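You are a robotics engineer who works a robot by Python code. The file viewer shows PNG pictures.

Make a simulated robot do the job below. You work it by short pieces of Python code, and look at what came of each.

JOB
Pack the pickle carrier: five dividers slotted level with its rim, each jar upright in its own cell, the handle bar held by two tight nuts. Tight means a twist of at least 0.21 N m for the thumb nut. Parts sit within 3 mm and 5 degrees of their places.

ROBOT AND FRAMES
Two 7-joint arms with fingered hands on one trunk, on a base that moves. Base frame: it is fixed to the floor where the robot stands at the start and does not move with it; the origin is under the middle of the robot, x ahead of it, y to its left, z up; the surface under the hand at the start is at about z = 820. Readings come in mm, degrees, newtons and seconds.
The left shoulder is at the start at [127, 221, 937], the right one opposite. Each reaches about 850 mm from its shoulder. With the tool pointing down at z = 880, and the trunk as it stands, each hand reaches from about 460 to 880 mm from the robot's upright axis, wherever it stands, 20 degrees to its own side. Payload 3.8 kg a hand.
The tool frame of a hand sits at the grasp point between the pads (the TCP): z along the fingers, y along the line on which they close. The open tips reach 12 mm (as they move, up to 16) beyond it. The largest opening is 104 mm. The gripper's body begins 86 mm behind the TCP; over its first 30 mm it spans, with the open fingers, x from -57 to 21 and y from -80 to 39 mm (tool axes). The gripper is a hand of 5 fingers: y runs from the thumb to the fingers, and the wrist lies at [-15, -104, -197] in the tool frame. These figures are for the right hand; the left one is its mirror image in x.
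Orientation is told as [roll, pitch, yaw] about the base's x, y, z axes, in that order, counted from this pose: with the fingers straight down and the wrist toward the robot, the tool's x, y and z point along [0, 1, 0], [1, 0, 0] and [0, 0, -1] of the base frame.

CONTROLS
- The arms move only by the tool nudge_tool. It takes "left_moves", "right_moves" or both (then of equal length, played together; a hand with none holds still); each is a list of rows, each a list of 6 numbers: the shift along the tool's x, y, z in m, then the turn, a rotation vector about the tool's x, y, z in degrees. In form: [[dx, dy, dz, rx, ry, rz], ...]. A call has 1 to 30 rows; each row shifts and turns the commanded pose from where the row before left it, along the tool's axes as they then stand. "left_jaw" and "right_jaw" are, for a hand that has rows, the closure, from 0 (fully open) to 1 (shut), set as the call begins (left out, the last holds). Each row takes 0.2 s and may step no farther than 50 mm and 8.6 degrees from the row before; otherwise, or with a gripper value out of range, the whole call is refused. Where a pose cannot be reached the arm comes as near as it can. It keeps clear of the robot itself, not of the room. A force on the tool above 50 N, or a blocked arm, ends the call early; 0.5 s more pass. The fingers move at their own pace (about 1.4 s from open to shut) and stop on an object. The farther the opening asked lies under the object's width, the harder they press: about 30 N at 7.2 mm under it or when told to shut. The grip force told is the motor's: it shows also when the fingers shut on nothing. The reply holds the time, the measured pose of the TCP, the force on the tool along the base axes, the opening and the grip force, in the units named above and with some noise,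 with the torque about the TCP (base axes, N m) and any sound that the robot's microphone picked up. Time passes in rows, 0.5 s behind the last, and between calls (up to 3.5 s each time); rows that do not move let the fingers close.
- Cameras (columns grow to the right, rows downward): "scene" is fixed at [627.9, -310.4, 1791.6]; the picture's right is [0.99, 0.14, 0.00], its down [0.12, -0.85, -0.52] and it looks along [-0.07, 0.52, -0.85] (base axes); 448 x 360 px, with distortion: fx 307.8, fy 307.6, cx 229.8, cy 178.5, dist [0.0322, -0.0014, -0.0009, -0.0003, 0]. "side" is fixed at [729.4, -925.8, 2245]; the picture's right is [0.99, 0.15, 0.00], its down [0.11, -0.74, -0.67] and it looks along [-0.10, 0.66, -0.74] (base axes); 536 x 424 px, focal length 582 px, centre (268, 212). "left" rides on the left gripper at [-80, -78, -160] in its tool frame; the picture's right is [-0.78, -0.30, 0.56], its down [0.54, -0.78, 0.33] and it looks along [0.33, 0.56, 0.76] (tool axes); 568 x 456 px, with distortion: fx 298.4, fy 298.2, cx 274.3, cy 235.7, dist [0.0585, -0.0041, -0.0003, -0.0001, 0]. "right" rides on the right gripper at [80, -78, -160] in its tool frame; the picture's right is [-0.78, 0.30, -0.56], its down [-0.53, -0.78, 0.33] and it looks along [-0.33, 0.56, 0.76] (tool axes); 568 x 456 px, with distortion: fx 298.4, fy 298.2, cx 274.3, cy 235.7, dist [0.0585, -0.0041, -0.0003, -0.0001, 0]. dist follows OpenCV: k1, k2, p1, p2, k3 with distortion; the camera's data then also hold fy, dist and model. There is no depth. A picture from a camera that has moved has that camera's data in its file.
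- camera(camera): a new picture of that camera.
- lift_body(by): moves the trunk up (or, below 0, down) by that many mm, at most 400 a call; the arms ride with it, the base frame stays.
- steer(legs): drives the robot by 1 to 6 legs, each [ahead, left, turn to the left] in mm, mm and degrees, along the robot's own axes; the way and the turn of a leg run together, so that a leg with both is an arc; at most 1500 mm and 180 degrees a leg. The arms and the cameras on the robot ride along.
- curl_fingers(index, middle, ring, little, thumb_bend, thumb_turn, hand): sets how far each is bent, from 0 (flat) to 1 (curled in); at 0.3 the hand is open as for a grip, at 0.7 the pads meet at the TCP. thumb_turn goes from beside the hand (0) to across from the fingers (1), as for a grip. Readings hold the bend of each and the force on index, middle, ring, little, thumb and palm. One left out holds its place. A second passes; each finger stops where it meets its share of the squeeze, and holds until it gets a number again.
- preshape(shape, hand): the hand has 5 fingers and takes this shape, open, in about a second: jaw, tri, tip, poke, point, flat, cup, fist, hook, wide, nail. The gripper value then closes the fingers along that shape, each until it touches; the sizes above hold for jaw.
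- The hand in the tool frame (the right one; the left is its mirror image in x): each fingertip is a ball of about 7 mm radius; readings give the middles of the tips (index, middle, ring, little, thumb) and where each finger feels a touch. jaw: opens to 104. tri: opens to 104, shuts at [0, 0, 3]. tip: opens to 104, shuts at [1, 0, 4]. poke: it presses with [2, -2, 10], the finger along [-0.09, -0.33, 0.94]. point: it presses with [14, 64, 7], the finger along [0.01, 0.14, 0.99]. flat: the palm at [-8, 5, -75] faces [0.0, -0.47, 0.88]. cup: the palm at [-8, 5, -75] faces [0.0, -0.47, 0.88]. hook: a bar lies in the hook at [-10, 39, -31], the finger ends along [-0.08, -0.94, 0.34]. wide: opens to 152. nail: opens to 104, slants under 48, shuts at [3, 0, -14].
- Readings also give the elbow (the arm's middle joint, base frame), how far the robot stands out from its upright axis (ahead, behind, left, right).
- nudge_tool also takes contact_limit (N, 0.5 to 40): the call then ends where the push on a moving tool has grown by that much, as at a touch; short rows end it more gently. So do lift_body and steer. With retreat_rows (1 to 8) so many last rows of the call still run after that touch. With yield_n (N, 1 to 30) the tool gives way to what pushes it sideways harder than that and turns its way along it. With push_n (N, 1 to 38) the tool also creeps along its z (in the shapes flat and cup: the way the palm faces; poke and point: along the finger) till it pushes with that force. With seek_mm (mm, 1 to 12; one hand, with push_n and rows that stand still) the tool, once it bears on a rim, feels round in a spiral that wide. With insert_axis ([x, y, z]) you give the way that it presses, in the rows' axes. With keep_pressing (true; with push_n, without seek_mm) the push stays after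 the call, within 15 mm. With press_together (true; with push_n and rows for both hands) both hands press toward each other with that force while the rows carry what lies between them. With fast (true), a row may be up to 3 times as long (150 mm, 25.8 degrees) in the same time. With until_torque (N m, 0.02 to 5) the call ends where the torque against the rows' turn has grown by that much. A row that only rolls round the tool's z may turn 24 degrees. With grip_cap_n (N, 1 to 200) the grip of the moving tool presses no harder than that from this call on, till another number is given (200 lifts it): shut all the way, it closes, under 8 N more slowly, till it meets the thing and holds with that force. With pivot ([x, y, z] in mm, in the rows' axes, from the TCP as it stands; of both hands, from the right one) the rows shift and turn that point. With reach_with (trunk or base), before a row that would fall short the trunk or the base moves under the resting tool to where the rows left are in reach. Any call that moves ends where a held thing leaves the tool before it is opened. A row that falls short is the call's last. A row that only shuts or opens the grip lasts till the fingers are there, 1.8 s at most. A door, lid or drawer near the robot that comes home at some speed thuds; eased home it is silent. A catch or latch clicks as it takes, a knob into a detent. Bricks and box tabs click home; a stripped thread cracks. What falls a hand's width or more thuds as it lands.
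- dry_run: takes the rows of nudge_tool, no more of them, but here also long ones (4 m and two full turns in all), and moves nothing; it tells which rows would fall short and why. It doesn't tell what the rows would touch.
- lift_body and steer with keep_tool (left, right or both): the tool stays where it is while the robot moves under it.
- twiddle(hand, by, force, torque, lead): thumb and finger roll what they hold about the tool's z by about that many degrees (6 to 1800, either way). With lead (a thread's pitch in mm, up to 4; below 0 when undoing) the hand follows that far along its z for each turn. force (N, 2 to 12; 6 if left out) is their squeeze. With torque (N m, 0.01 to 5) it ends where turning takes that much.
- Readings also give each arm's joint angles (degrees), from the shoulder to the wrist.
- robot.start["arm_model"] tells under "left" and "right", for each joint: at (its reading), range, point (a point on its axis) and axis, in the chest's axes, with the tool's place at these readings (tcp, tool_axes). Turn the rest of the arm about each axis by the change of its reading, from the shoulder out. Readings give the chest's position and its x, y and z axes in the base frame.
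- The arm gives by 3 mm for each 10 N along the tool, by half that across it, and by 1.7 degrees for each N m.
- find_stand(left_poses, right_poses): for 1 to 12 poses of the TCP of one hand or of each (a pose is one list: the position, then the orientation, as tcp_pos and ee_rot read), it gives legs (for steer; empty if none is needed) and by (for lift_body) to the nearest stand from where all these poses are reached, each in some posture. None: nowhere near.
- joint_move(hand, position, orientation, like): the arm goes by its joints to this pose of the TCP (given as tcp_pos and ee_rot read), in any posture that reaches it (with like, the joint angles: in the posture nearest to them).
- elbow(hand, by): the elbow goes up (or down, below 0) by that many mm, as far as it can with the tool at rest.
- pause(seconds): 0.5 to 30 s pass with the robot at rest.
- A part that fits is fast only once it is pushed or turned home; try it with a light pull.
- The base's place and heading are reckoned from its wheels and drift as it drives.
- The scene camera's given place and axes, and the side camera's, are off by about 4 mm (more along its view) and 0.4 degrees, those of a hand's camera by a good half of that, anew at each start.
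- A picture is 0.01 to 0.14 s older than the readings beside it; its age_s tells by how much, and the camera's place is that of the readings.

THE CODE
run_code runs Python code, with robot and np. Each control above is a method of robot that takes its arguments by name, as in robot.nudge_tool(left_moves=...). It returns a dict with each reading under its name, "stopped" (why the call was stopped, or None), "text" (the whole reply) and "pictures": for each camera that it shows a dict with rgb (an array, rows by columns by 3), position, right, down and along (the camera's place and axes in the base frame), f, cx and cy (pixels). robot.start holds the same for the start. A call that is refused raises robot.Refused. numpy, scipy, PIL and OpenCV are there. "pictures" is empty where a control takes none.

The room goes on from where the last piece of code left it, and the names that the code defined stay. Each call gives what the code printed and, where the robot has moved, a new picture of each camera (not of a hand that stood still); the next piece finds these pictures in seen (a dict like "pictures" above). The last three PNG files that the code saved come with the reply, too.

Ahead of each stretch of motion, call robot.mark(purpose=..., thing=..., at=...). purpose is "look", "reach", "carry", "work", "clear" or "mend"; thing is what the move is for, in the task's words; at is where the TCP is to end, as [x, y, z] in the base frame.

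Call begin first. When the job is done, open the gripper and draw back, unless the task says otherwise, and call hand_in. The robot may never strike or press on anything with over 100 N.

Request:
begin()

```text
The code runs in /workdir/runs/start0.
t: 0.0
left_tcp_pos: [417.2, 420.4, 1158.3]
left_ee_rot: [0.0, -0.1, 0.0]
left_wrist_force: [0.0, 0.3, -0.7]
left_moment: [0.02, -0.02, 0.01]
left_grip_width: 103.9
left_grip_force: 0.0
left_shape: jaw
left_bend: [0.3, 0.3, 0.3, 0.3, 0.3, 0.97]
left_finger forces: [0.1, 0.1, 0.1, 0.0, 0.0, 0.0]
left_fingertips: [[-6.0, 57.8, 3.4], [10.0, 59.2, 3.9], [28.7, 59.9, 0.1], [43.2, 56.7, -19.1], [-0.4, -58.9, 2.3]]
left_joint angles: [37.7, 119.0, 37.8, 82.3, 115.4, -103.2, 10.5]
left_elbow: [116.6, 468.7, 1093.6]
right_tcp_pos: [494.2, 52.7, 1100.0]
right_ee_rot: [0.0, 0.1, 0.0]
right_wrist_force: [0.8, 0.4, 0.6]
right_moment: [0.02, 0.01, -0.02]
right_grip_width: 103.6
right_grip_force: 0.0
right_shape: jaw
right_bend: [0.3, 0.3, 0.3, 0.3, 0.3, 0.97]
right_finger forces: [0.0, 0.0, 0.0, 0.0, 0.0, 0.0]
right_fingertips: [[6.4, 57.4, 2.5], [-11.5, 59.5, 3.9], [-28.5, 58.9, 0.0], [-42.9, 56.3, -19.0], [-0.1, -59.2, 2.8]]
right_joint angles: [148.2, 7.4, -63.4, 79.2, -98.8, 114.9, -110.9]
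right_elbow: [361.5, -230.5, 1105.9]
trunk travel left (down, up): [-50.0, 406.0]
robot x, y, heading: [-1.4, -3.6, 0.1]
stands out: [570.0, 316.0, 536.0, 306.0]
chest position: [91.0, -0.6, 952.7]
chest axes: [[0.9097, -0.0001, -0.4153], [0.0, 1.0, -0.0001], [0.4153, 0.0001, 0.9097]]
at 0 s; pictures: scene, right, left, side
```

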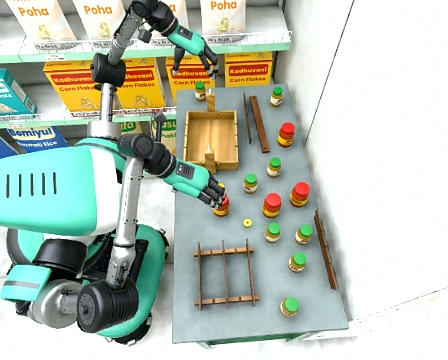

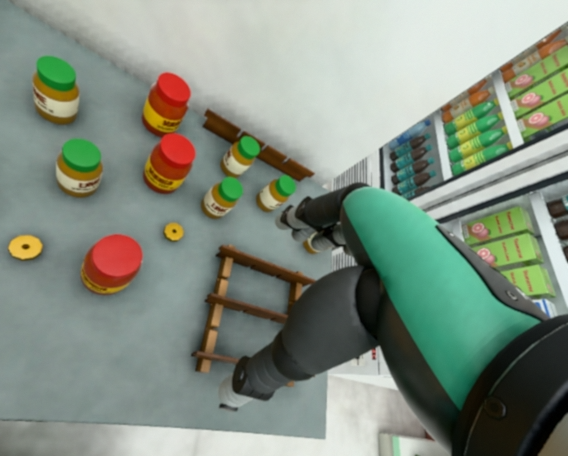

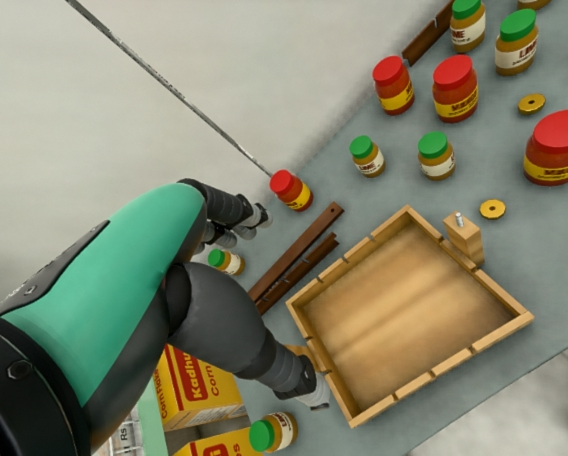

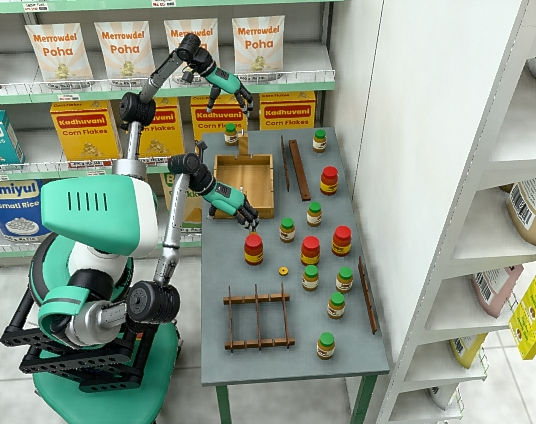

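```python
import numpy as np, cv2
from PIL import Image
S=robot.start
print(S.keys())
for k,p in S['pictures'].items():
    print(k,{a:(b if a!='rgb' else b.shape) for a,b in p.items()})
def up(p,name,box=None,s=3):
    im=p['rgb'] if isinstance(p,dict) else p
    if box: im=im[box[1]:box[3],box[0]:box[2]]
    Image.fromarray(cv2.resize(im,None,fx=s,fy=s,interpolation=cv2.INTER_CUBIC)).save(name)
P0=S['pictures']
up(P0['scene'],'a.png',(160,70,360,350),5)
up(P0['side'],'b.png',(190,110,400,400),5)
up(P0['left'],'c.png',(200,0,568,456),3)
print(S['arm_model'])
```

```text
dict_keys(['stopped', 'text', 't', 'left_tcp_pos', 'left_ee_rot', 'left_wrist_force', 'left_moment', 'left_grip_width', 'left_grip_force', 'left_shape', 'left_bend', 'left_finger forces', 'left_fingertips', 'left_joint angles', 'left_elbow', 'right_tcp_pos', 'right_ee_rot', 'right_wrist_force', 'right_moment', 'right_grip_width', 'right_grip_force', 'right_shape', 'right_bend', 'right_finger forces', 'right_fingertips', 'right_joint angles', 'right_elbow', 'trunk travel left (down, up)', 'robot x, y, heading', 'stands out', 'chest position', 'chest axes', 'pictures', 'arm_model'])
scene {'position': array([ 627.9, -310.4, 1791.6]), 'right': array([0.9905, 0.1378, 0.    ]), 'down': array([ 0.1176, -0.8457, -0.5205]), 'along': array([-0.0717,  0.5156, -0.8539]), 'f': 307.8, 'cx': 229.8, 'cy': 178.5, 'fy': 307.6, 'dist': array([ 0.0322, -0.0014, -0.0009, -0.0003,  0.    ]), 'model': 'radial', 'age_s': 0.102, 'rgb': (360, 448, 3)}
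right {'position': array([ 416.6,  132.5, 1260. ]), 'right': array([ 0.2971, -0.7763,  0.556 ]), 'down': array([-0.7765, -0.5353, -0.3324]), 'along': array([ 0.5557, -0.3329, -0.7618]), 'f': 298.4, 'cx': 274.3, 'cy': 235.7, 'fy': 298.2, 'dist': array([ 0.0585, -0.0041, -0.0003, -0.0001,  0.    ]), 'model': 'radial', 'age_s': 0.024, 'rgb': (456, 568, 3)}
left {'position': array([ 340. ,  340.3, 1316.9]), 'right': array([-0.2958, -0.7764, -0.5564]), 'down': array([-0.7772,  0.5344, -0.3324]), 'along': array([ 0.5554,  0.3341, -0.7616]), 'f': 298.4, 'cx': 274.3, 'cy': 235.7, 'fy': 298.2, 'dist': array([ 0.0585, -0.0041, -0.0003, -0.0001,  0.    ]), 'model': 'radial', 'age_s': 0.029, 'rgb': (456, 568, 3)}
side {'position': array([ 729.4, -925.8, 2245. ]), 'right': array([0.9893, 0.1456, 0.    ]), 'down': array([ 0.1085, -0.737 , -0.6671]), 'along': array([-0.0971,  0.66  , -0.745 ]), 'f': 582.5, 'cx': 268.0, 'cy': 212.0, 'age_s': 0.07, 'rgb': (424, 536, 3)}
{'left': {'at': [37.71, 119.05, 37.81, 82.32, 115.4, -103.25, 10.51], 'range': [[-66.0, 170.0], [-23.0, 147.0], [-147.0, 147.0], [2.0, 144.0], [-164.0, 164.0], [-115.0, 115.0], [-172.0, 172.0]], 'point': [[39.6, 152.0, 0.2], [39.6, 221.0, 0.2], [13.5, 297.6, 33.8], [-38.4, 467.4, 139.2], [-21.6, 475.5, 246.6], [35.2, 435.8, 458.6], [83.5, 435.8, 432.4]], 'axis': [[0.0001, -1.0, -0.0001], [0.7909, 0.0, 0.6119], [0.2972, -0.8741, -0.3841], [0.9075, 0.3837, -0.1711], [-0.2545, 0.1782, -0.9505], [-0.0873, -0.9831, -0.161], [-0.8792, 0.0, 0.4765]], 'slides': [False, False, False, False, False, False, False], 'tcp': [212.1, 420.8, 322.5], 'tool_axes': [[0.0003, 1.0, 0.0005], [0.9097, -0.0005, 0.4154], [0.4154, 0.0004, -0.9097]]}, 'right': {'at': [148.18, 7.36, -63.4, 79.19, -98.81, 114.94, -110.9], 'range': [[-66.0, 170.0], [-23.0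, 147.0], [-147.0, 147.0], [2.0, 144.0], [-164.0, 164.0], [-115.0, 115.0], [-172.0, 172.0]], 'point': [[39.6, -152.2, 0.1], [39.6, -221.2, 0.1], [85.4, -232.4, 74.0], [182.7, -232.4, 256.1], [177.0, -152.2, 329.7], [128.7, 36.7, 438.0], [177.0, 36.7, 411.8]], 'axis': [[0.0001, -1.0, -0.0001], [0.8499, 0.0001, -0.5269], [0.5226, -0.1282, 0.8429], [-0.7902, -0.4442, 0.4223], [-0.2165, 0.847, 0.4856], [-0.4456, 0.3568, -0.8211], [0.879, 0.0003, -0.4769]], 'slides': [False, False, False, False, False, False, False], 'tcp': [305.6, 51.8, 301.9], 'tool_axes': [[-0.0003, 1.0, 0.0002], [0.9098, 0.0002, 0.415], [0.415, 0.0003, -0.9098]]}}
at 0 s; pictures: a.png, b.png, c.png
```

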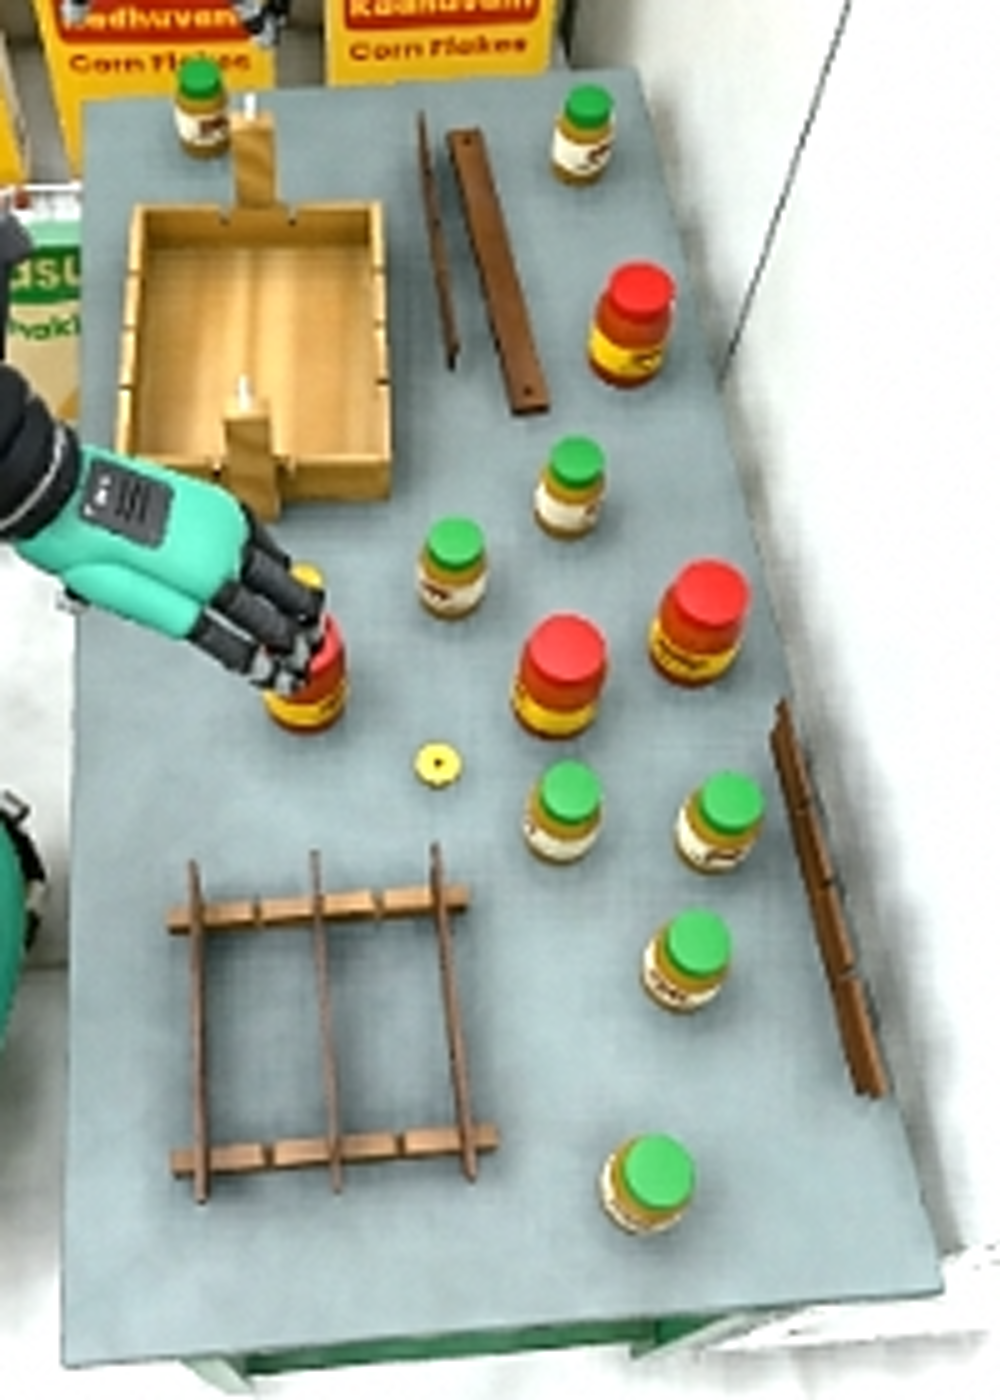

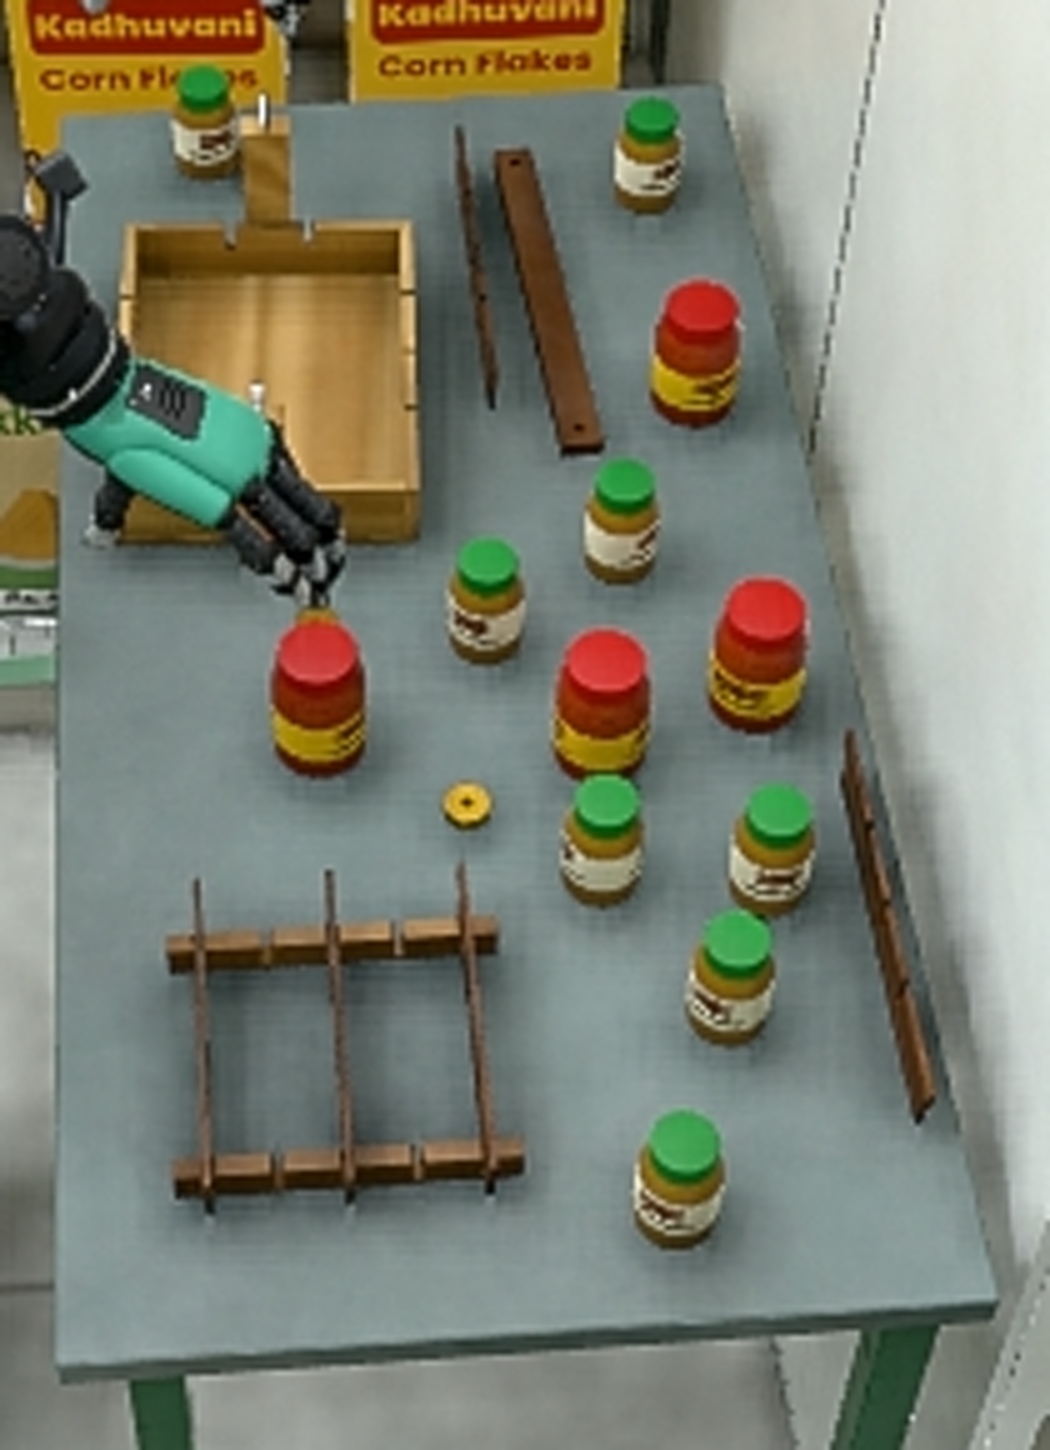

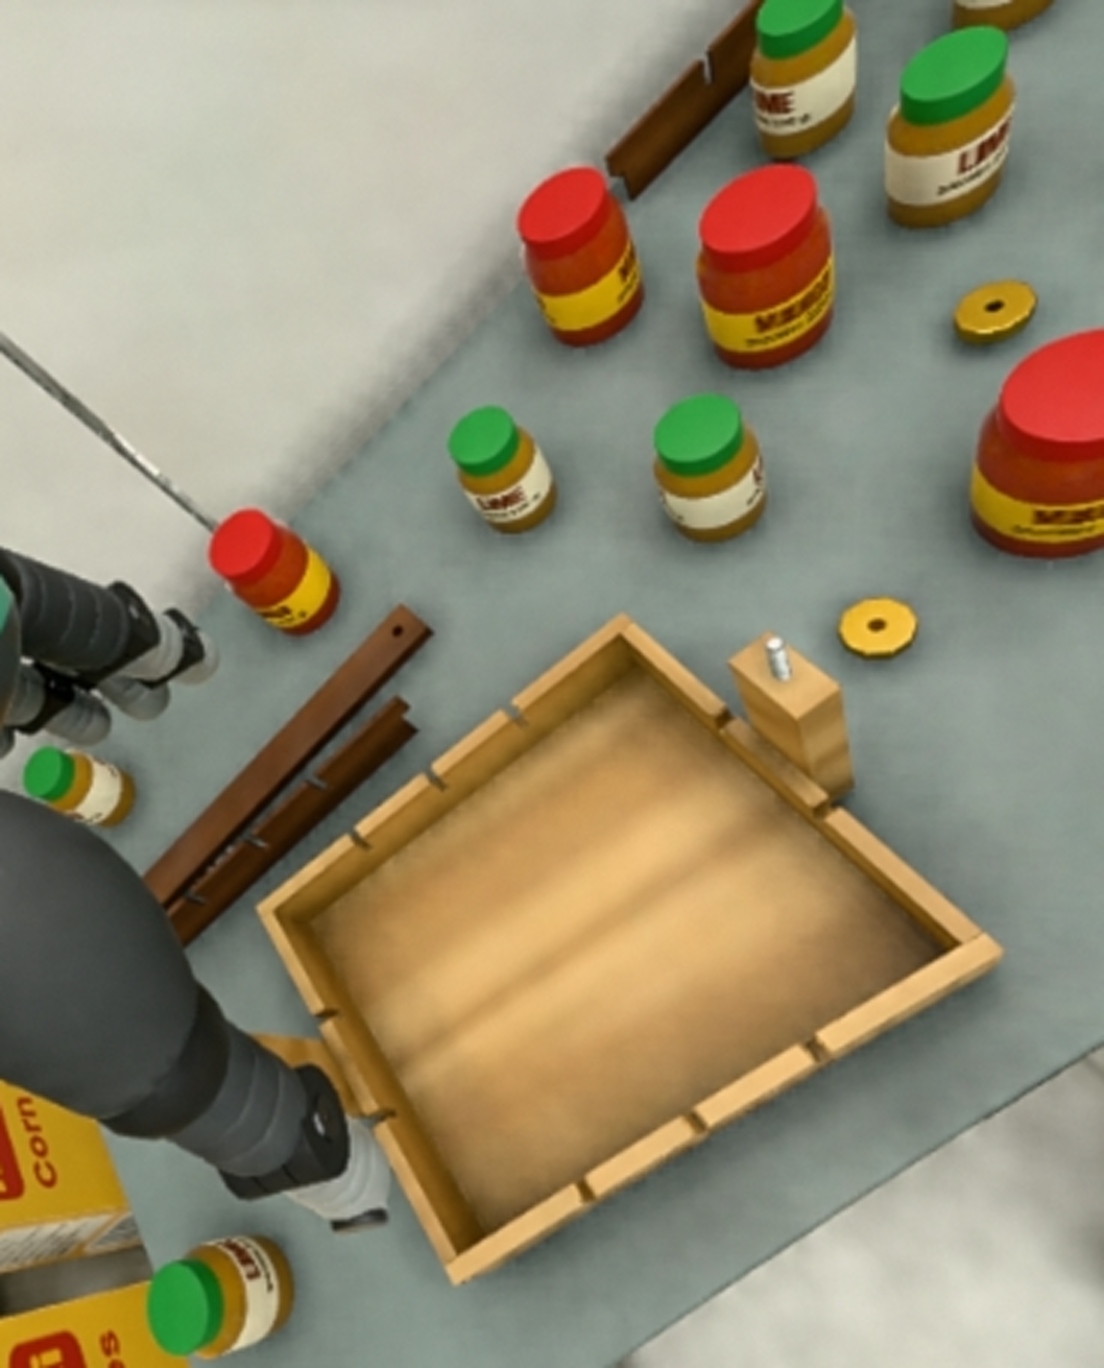

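```python
from scipy.spatial.transform import Rotation as Rot
from scipy.optimize import least_squares
np.set_printoptions(precision=1,suppress=True,linewidth=160)
def camR(p): return np.array([p['right'],p['down'],p['along']],float)
def KD(p):
    K=np.array([[p['f'],0,p['cx']],[0,p.get('fy',p['f']),p['cy']],[0,0,1.]])
    D=np.array(p.get('dist',np.zeros(5)),float)
    return K,D
def proj(p,X):
    X=np.atleast_2d(np.array(X,float))
    c=(X-np.array(p['position']))@camR(p).T
    K,D=KD(p)
    x=c[:,0]/c[:,2];y=c[:,1]/c[:,2];r2=x*x+y*y
    k=1+D[0]*r2+D[1]*r2**2+D[4]*r2**3
    xd=x*k+2*D[2]*x*y+D[3]*(r2+2*x*x); yd=y*k+D[2]*(r2+2*y*y)+2*D[3]*x*y
    return np.stack([K[0,0]*xd+K[0,2],K[1,1]*yd+K[1,2]],1)
def ray(p,uv):
    K,D=KD(p)
    n=cv2.undistortPointsIter(np.array(uv,float).reshape(-1,1,2),K,D,None,None,(3,50,1e-9)).reshape(-1,2)
    d=np.c_[n,np.ones(len(n))]@camR(p)
    return d/np.linalg.norm(d,axis=1)[:,None]
def onz(p,uv,z):
    d=ray(p,uv);o=np.array(p['position'])
    return (o+d*((z-o[2])/d[:,2])[:,None]).squeeze()
def tri(obs):
    A=np.zeros((3,3));b=np.zeros(3)
    for p,uv in obs:
        d=ray(p,uv)[0];M=np.eye(3)-np.outer(d,d);A+=M;b+=M@np.array(p['position'])
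    X=np.linalg.solve(A,b)
    r=least_squares(lambda X:np.concatenate([proj(p,X)[0]-uv for p,uv in obs]),X)
    return r.x,r.fun
def grab(c,n=6):
    ps=[robot.camera(camera=c)['pictures'][c] for i in range(n)]
    p=dict(ps[0]);p['rgb']=np.mean([q['rgb'].astype(float) for q in ps],0).round().astype(np.uint8)
    for k in ['position','right','down','along']: p[k]=np.mean([q[k] for q in ps],0)
    return p
def zoom(p,name,box,s=6,pts=None,grid=10,lines=None,gain=1.0):
    im=p['rgb'][box[1]:box[3],box[0]:box[2]]
    if gain!=1: im=(255*(im/255.)**(1/gain)).astype(np.uint8)
    im=cv2.resize(im,None,fx=s,fy=s,interpolation=cv2.INTER_CUBIC).copy()
    f=lambda u,v:(int(round((u-box[0]+.5)*s-.5)),int(round((v-box[1]+.5)*s-.5)))
    if grid:
        for u in range(-(-box[0]//grid)*grid,box[2],grid):
            x=f(u,0)[0];cv2.line(im,(x,0),(x,8),(255,0,255),1);cv2.putText(im,str(u),(x-12,20),0,.38,(255,0,255),1)
        for v in range(-(-box[1]//grid)*grid,box[3],grid):
            y=f(0,v)[1];cv2.line(im,(0,y),(8,y),(255,0,255),1);cv2.putText(im,str(v),(10,y+4),0,.38,(255,0,255),1)
    if pts is not None:
        for u,v in proj(p,pts): cv2.drawMarker(im,f(u,v),(0,255,255),0,9,1)
    if lines is not None:
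        for L in lines:
            L=np.array(L,float)
            if len(L)==2: L=np.linspace(L[0],L[1],12)
            q=np.array([f(*x) for x in proj(p,L)],np.int32);cv2.polylines(im,[q],False,(0,255,255),1,cv2.LINE_AA)
    if name: Image.fromarray(im).save(name)
    return im
A0={c:grab(c,8) for c in ['scene','side','left','right']}
for c in A0: print(c,A0[c]['position'],np.abs(A0[c]['rgb'].astype(float)-P0[c]['rgb']).mean())
zoom(A0['left'],'a.png',(240,170,550,440),4)
zoom(A0['right'],'b.png',(160,90,340,400),4)
zoom(A0['left'],'c.png',(230,190,360,330),8,gain=1.5)
```

```text
scene [ 627.9 -310.4 1791.6] 0.6680700231481481
side [ 729.4 -925.8 2245. ] 0.6050907021496292
left [ 340.   340.3 1316.9] 2.170174923811877
right [ 416.6  132.5 1260. ] 1.644092074376081
at 0 s; pictures: a.png, b.png, c.png
```

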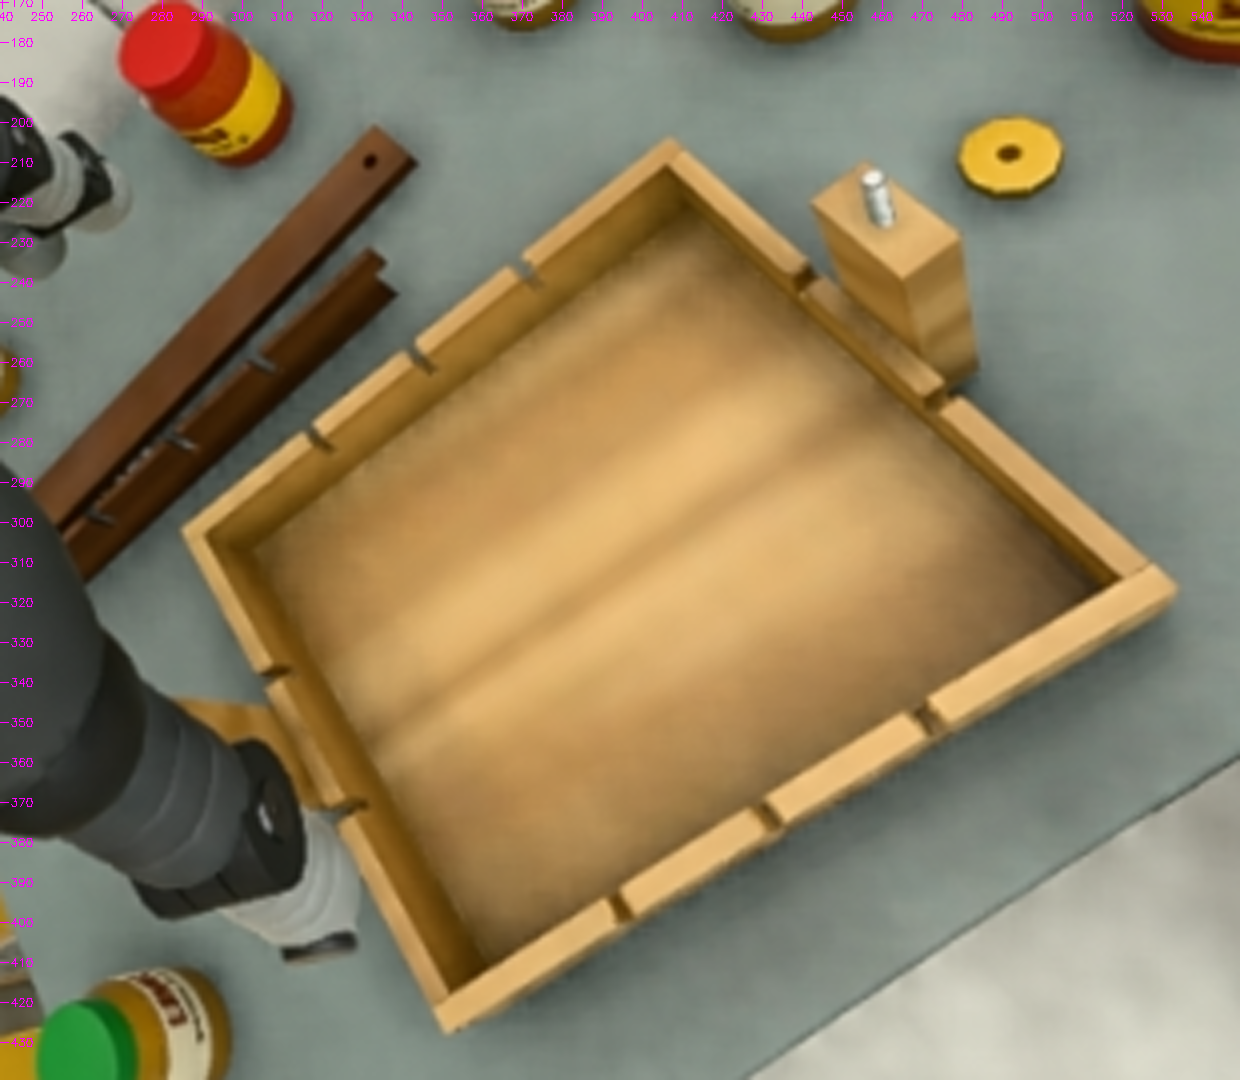

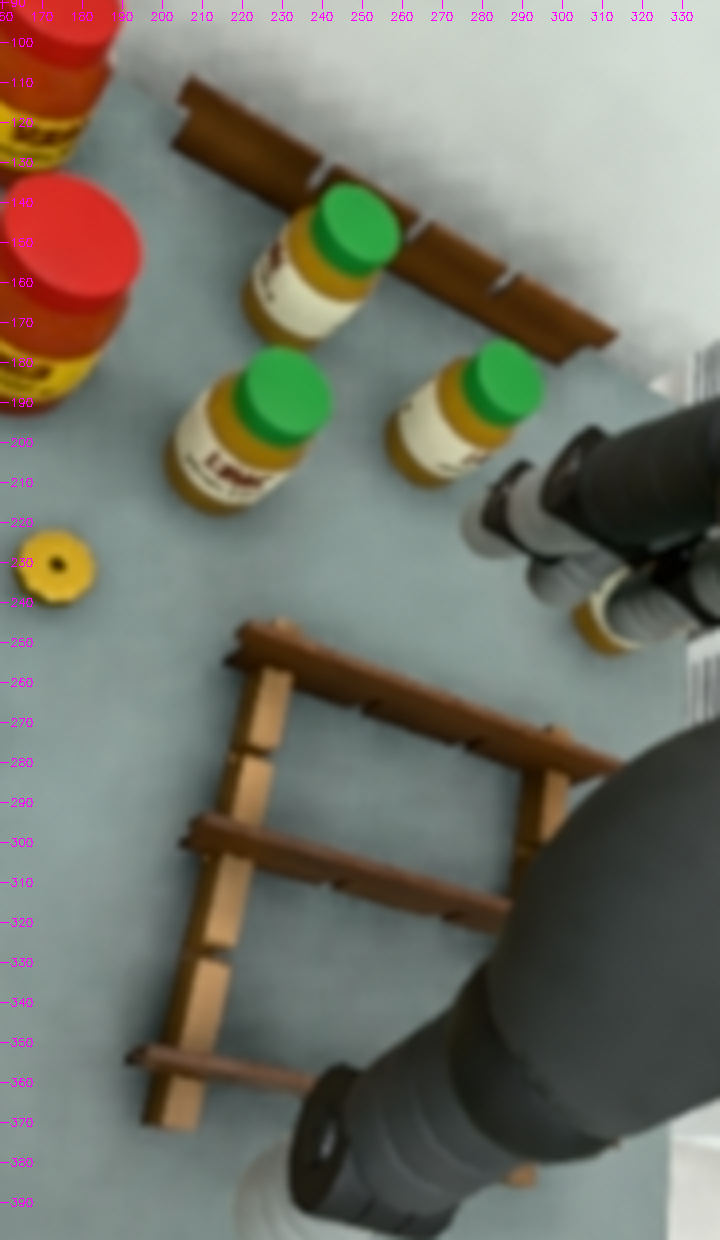

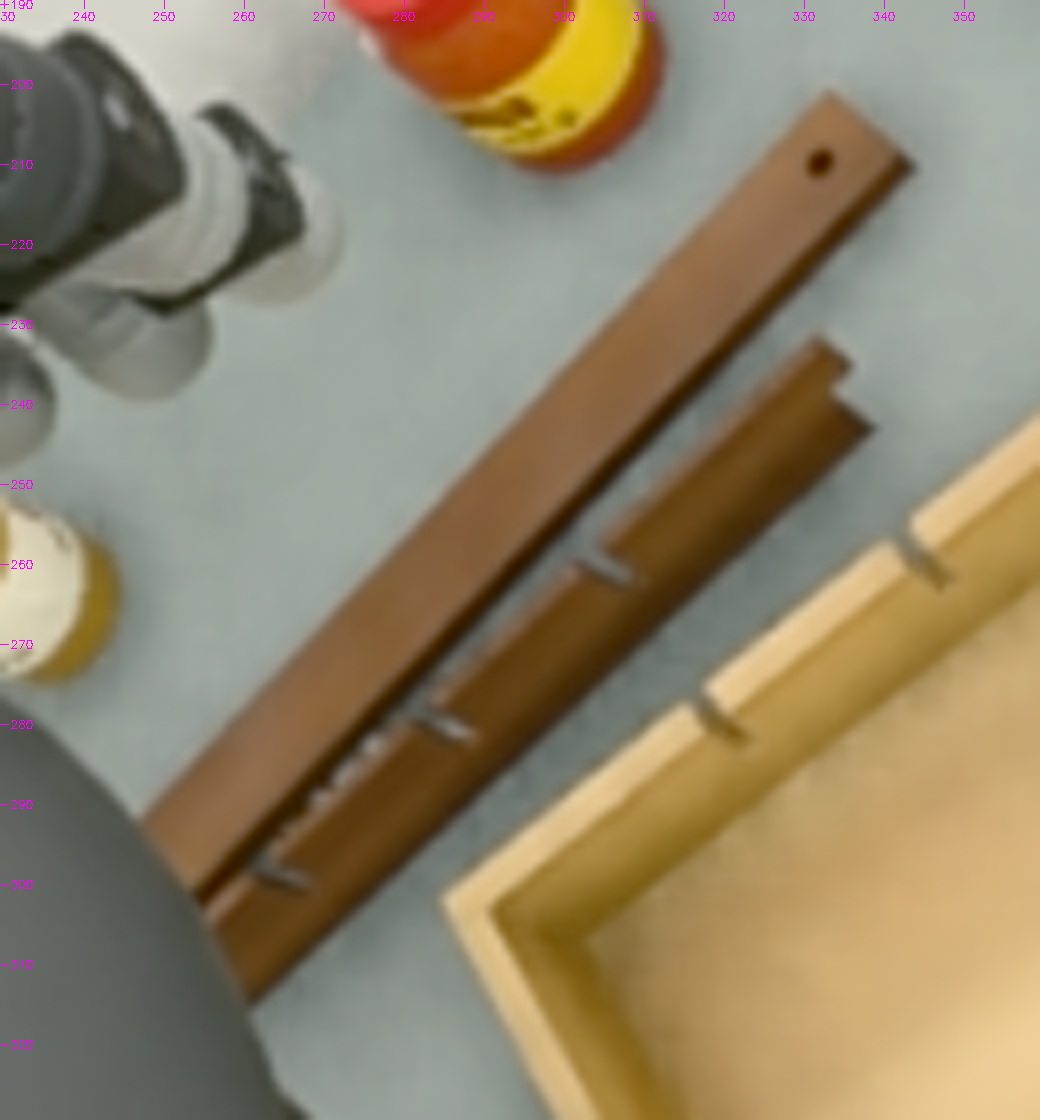

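```python
zoom(A0['scene'],'a.png',(175,80,285,185),11,grid=5)
zoom(A0['side'],'b.png',(200,120,325,230),10,grid=5)
zoom(A0['right'],'c.png',(0,40,200,310),5)
```

```text
at 0 s; pictures: a.png, b.png, c.png
```

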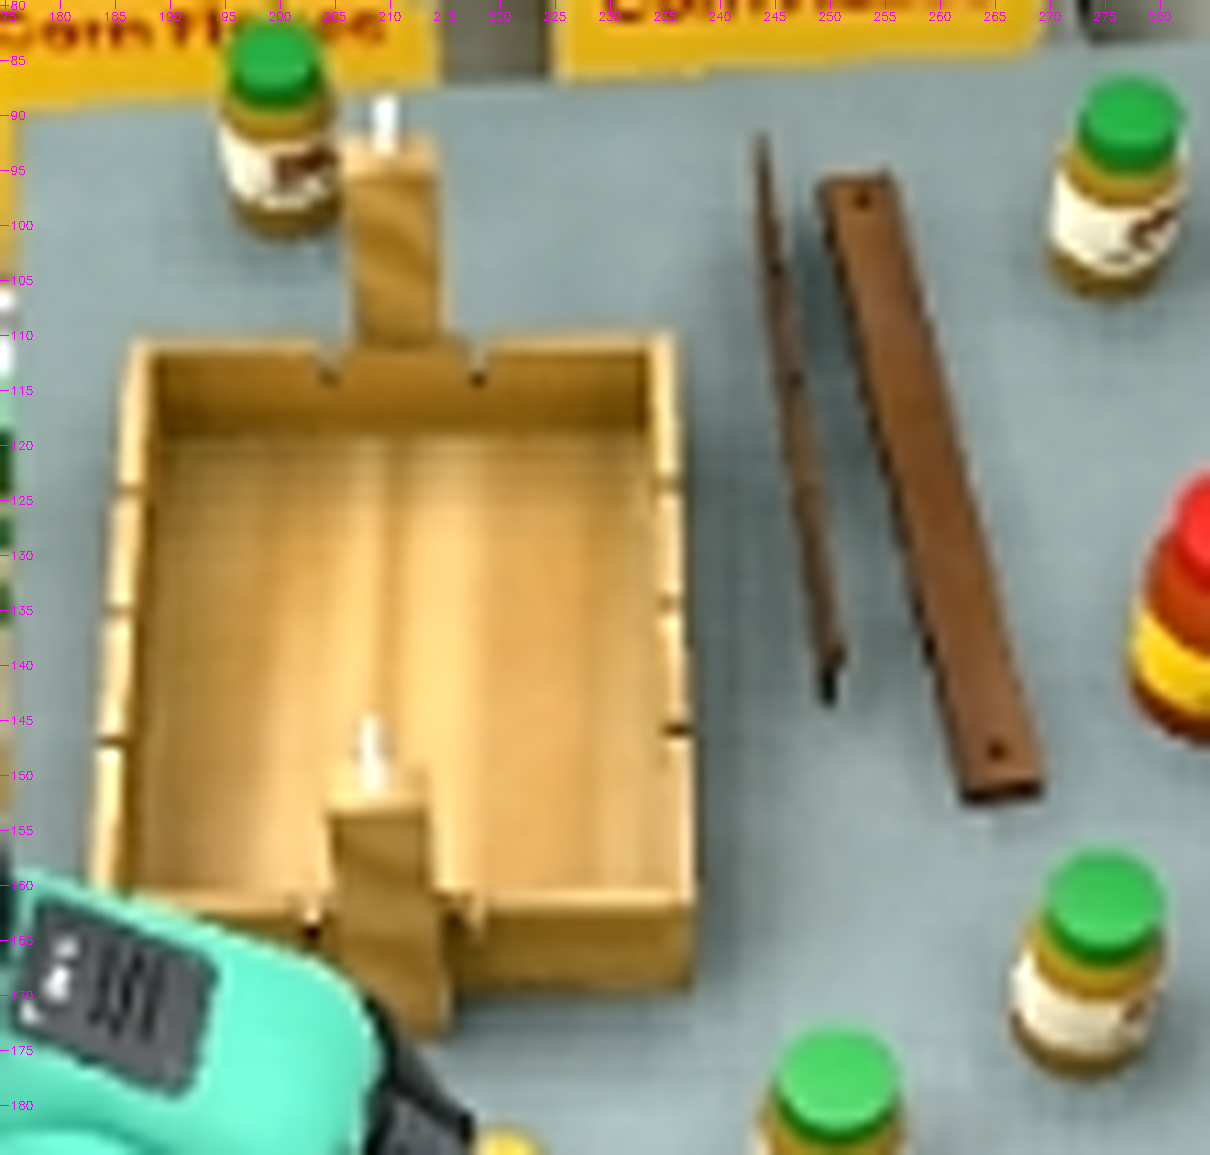

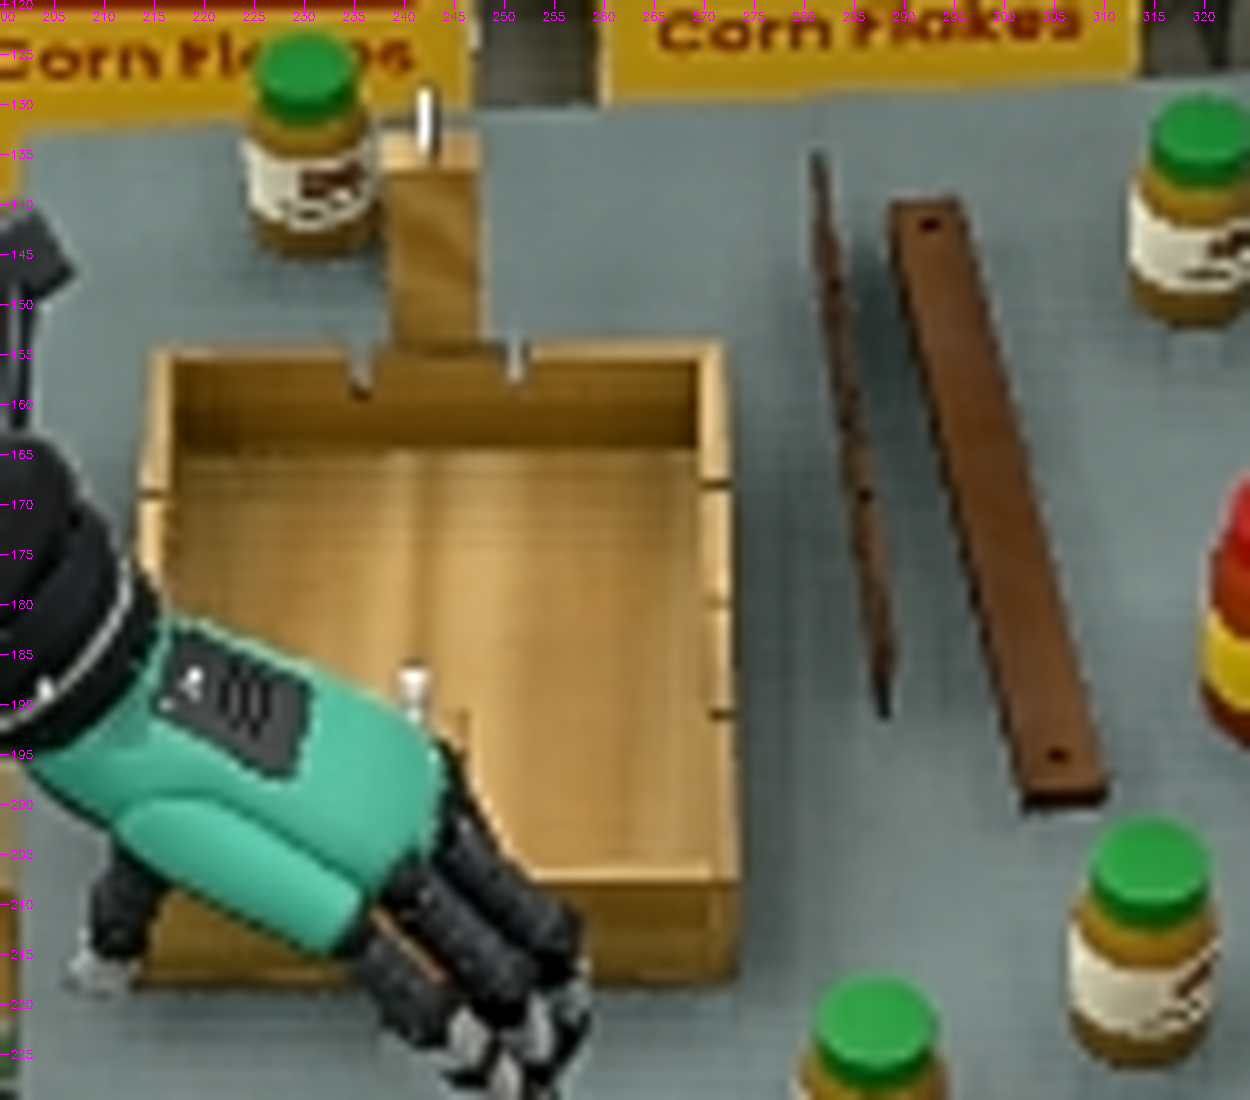

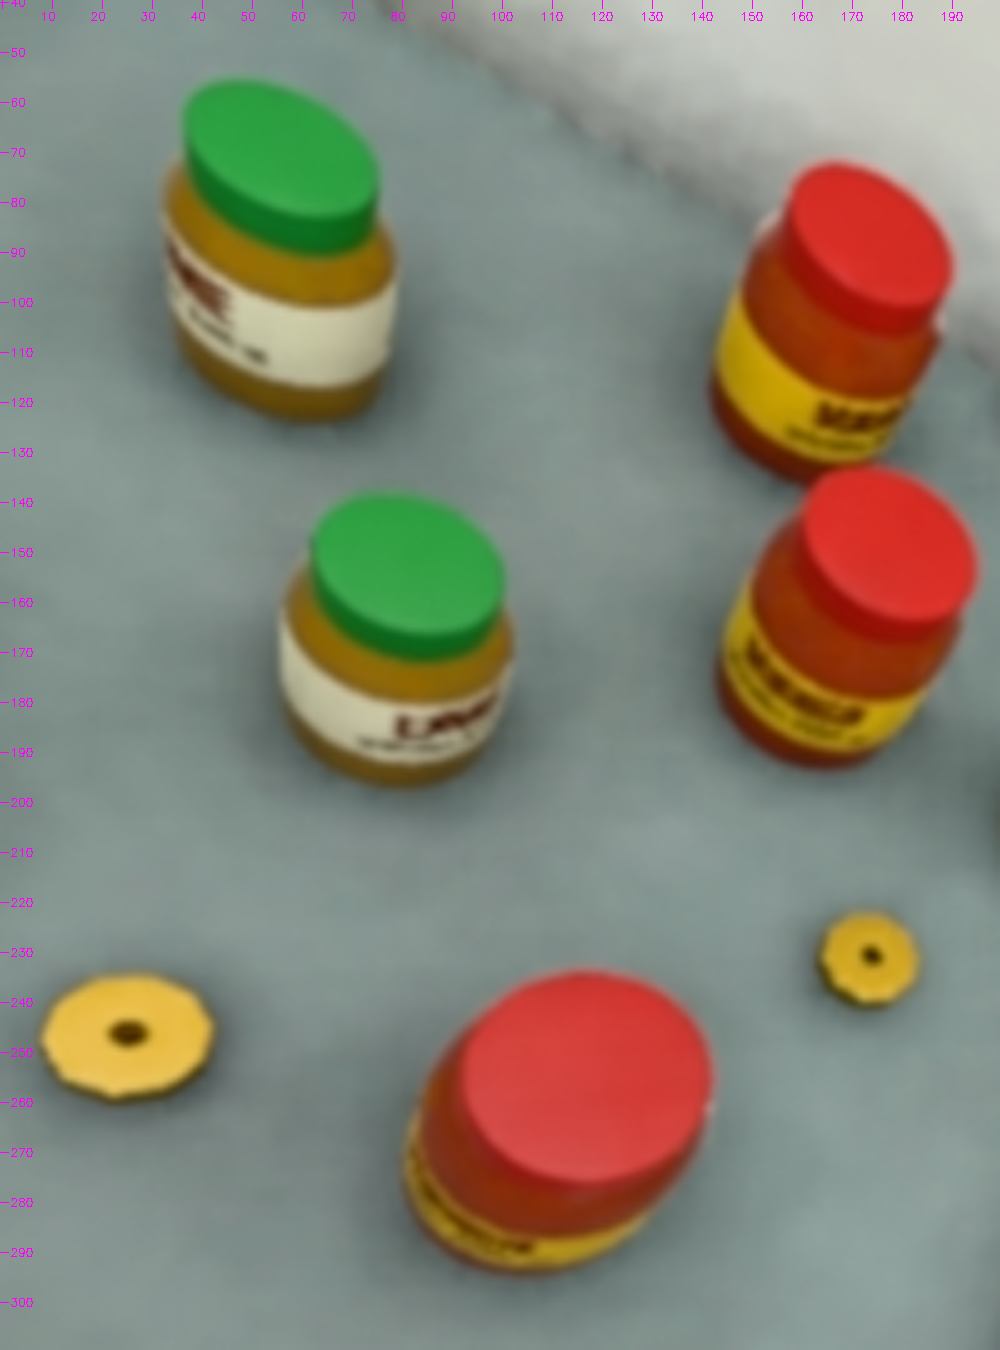

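```python
zoom(A0['scene'],'a.png',(185,200,345,325),8,grid=5)
zoom(A0['side'],'b.png',(215,245,385,370),8,grid=5)
zoom(A0['left'],'c.png',(340,0,568,190),6,grid=10)
```

```text
at 0 s; pictures: a.png, b.png, c.png
```

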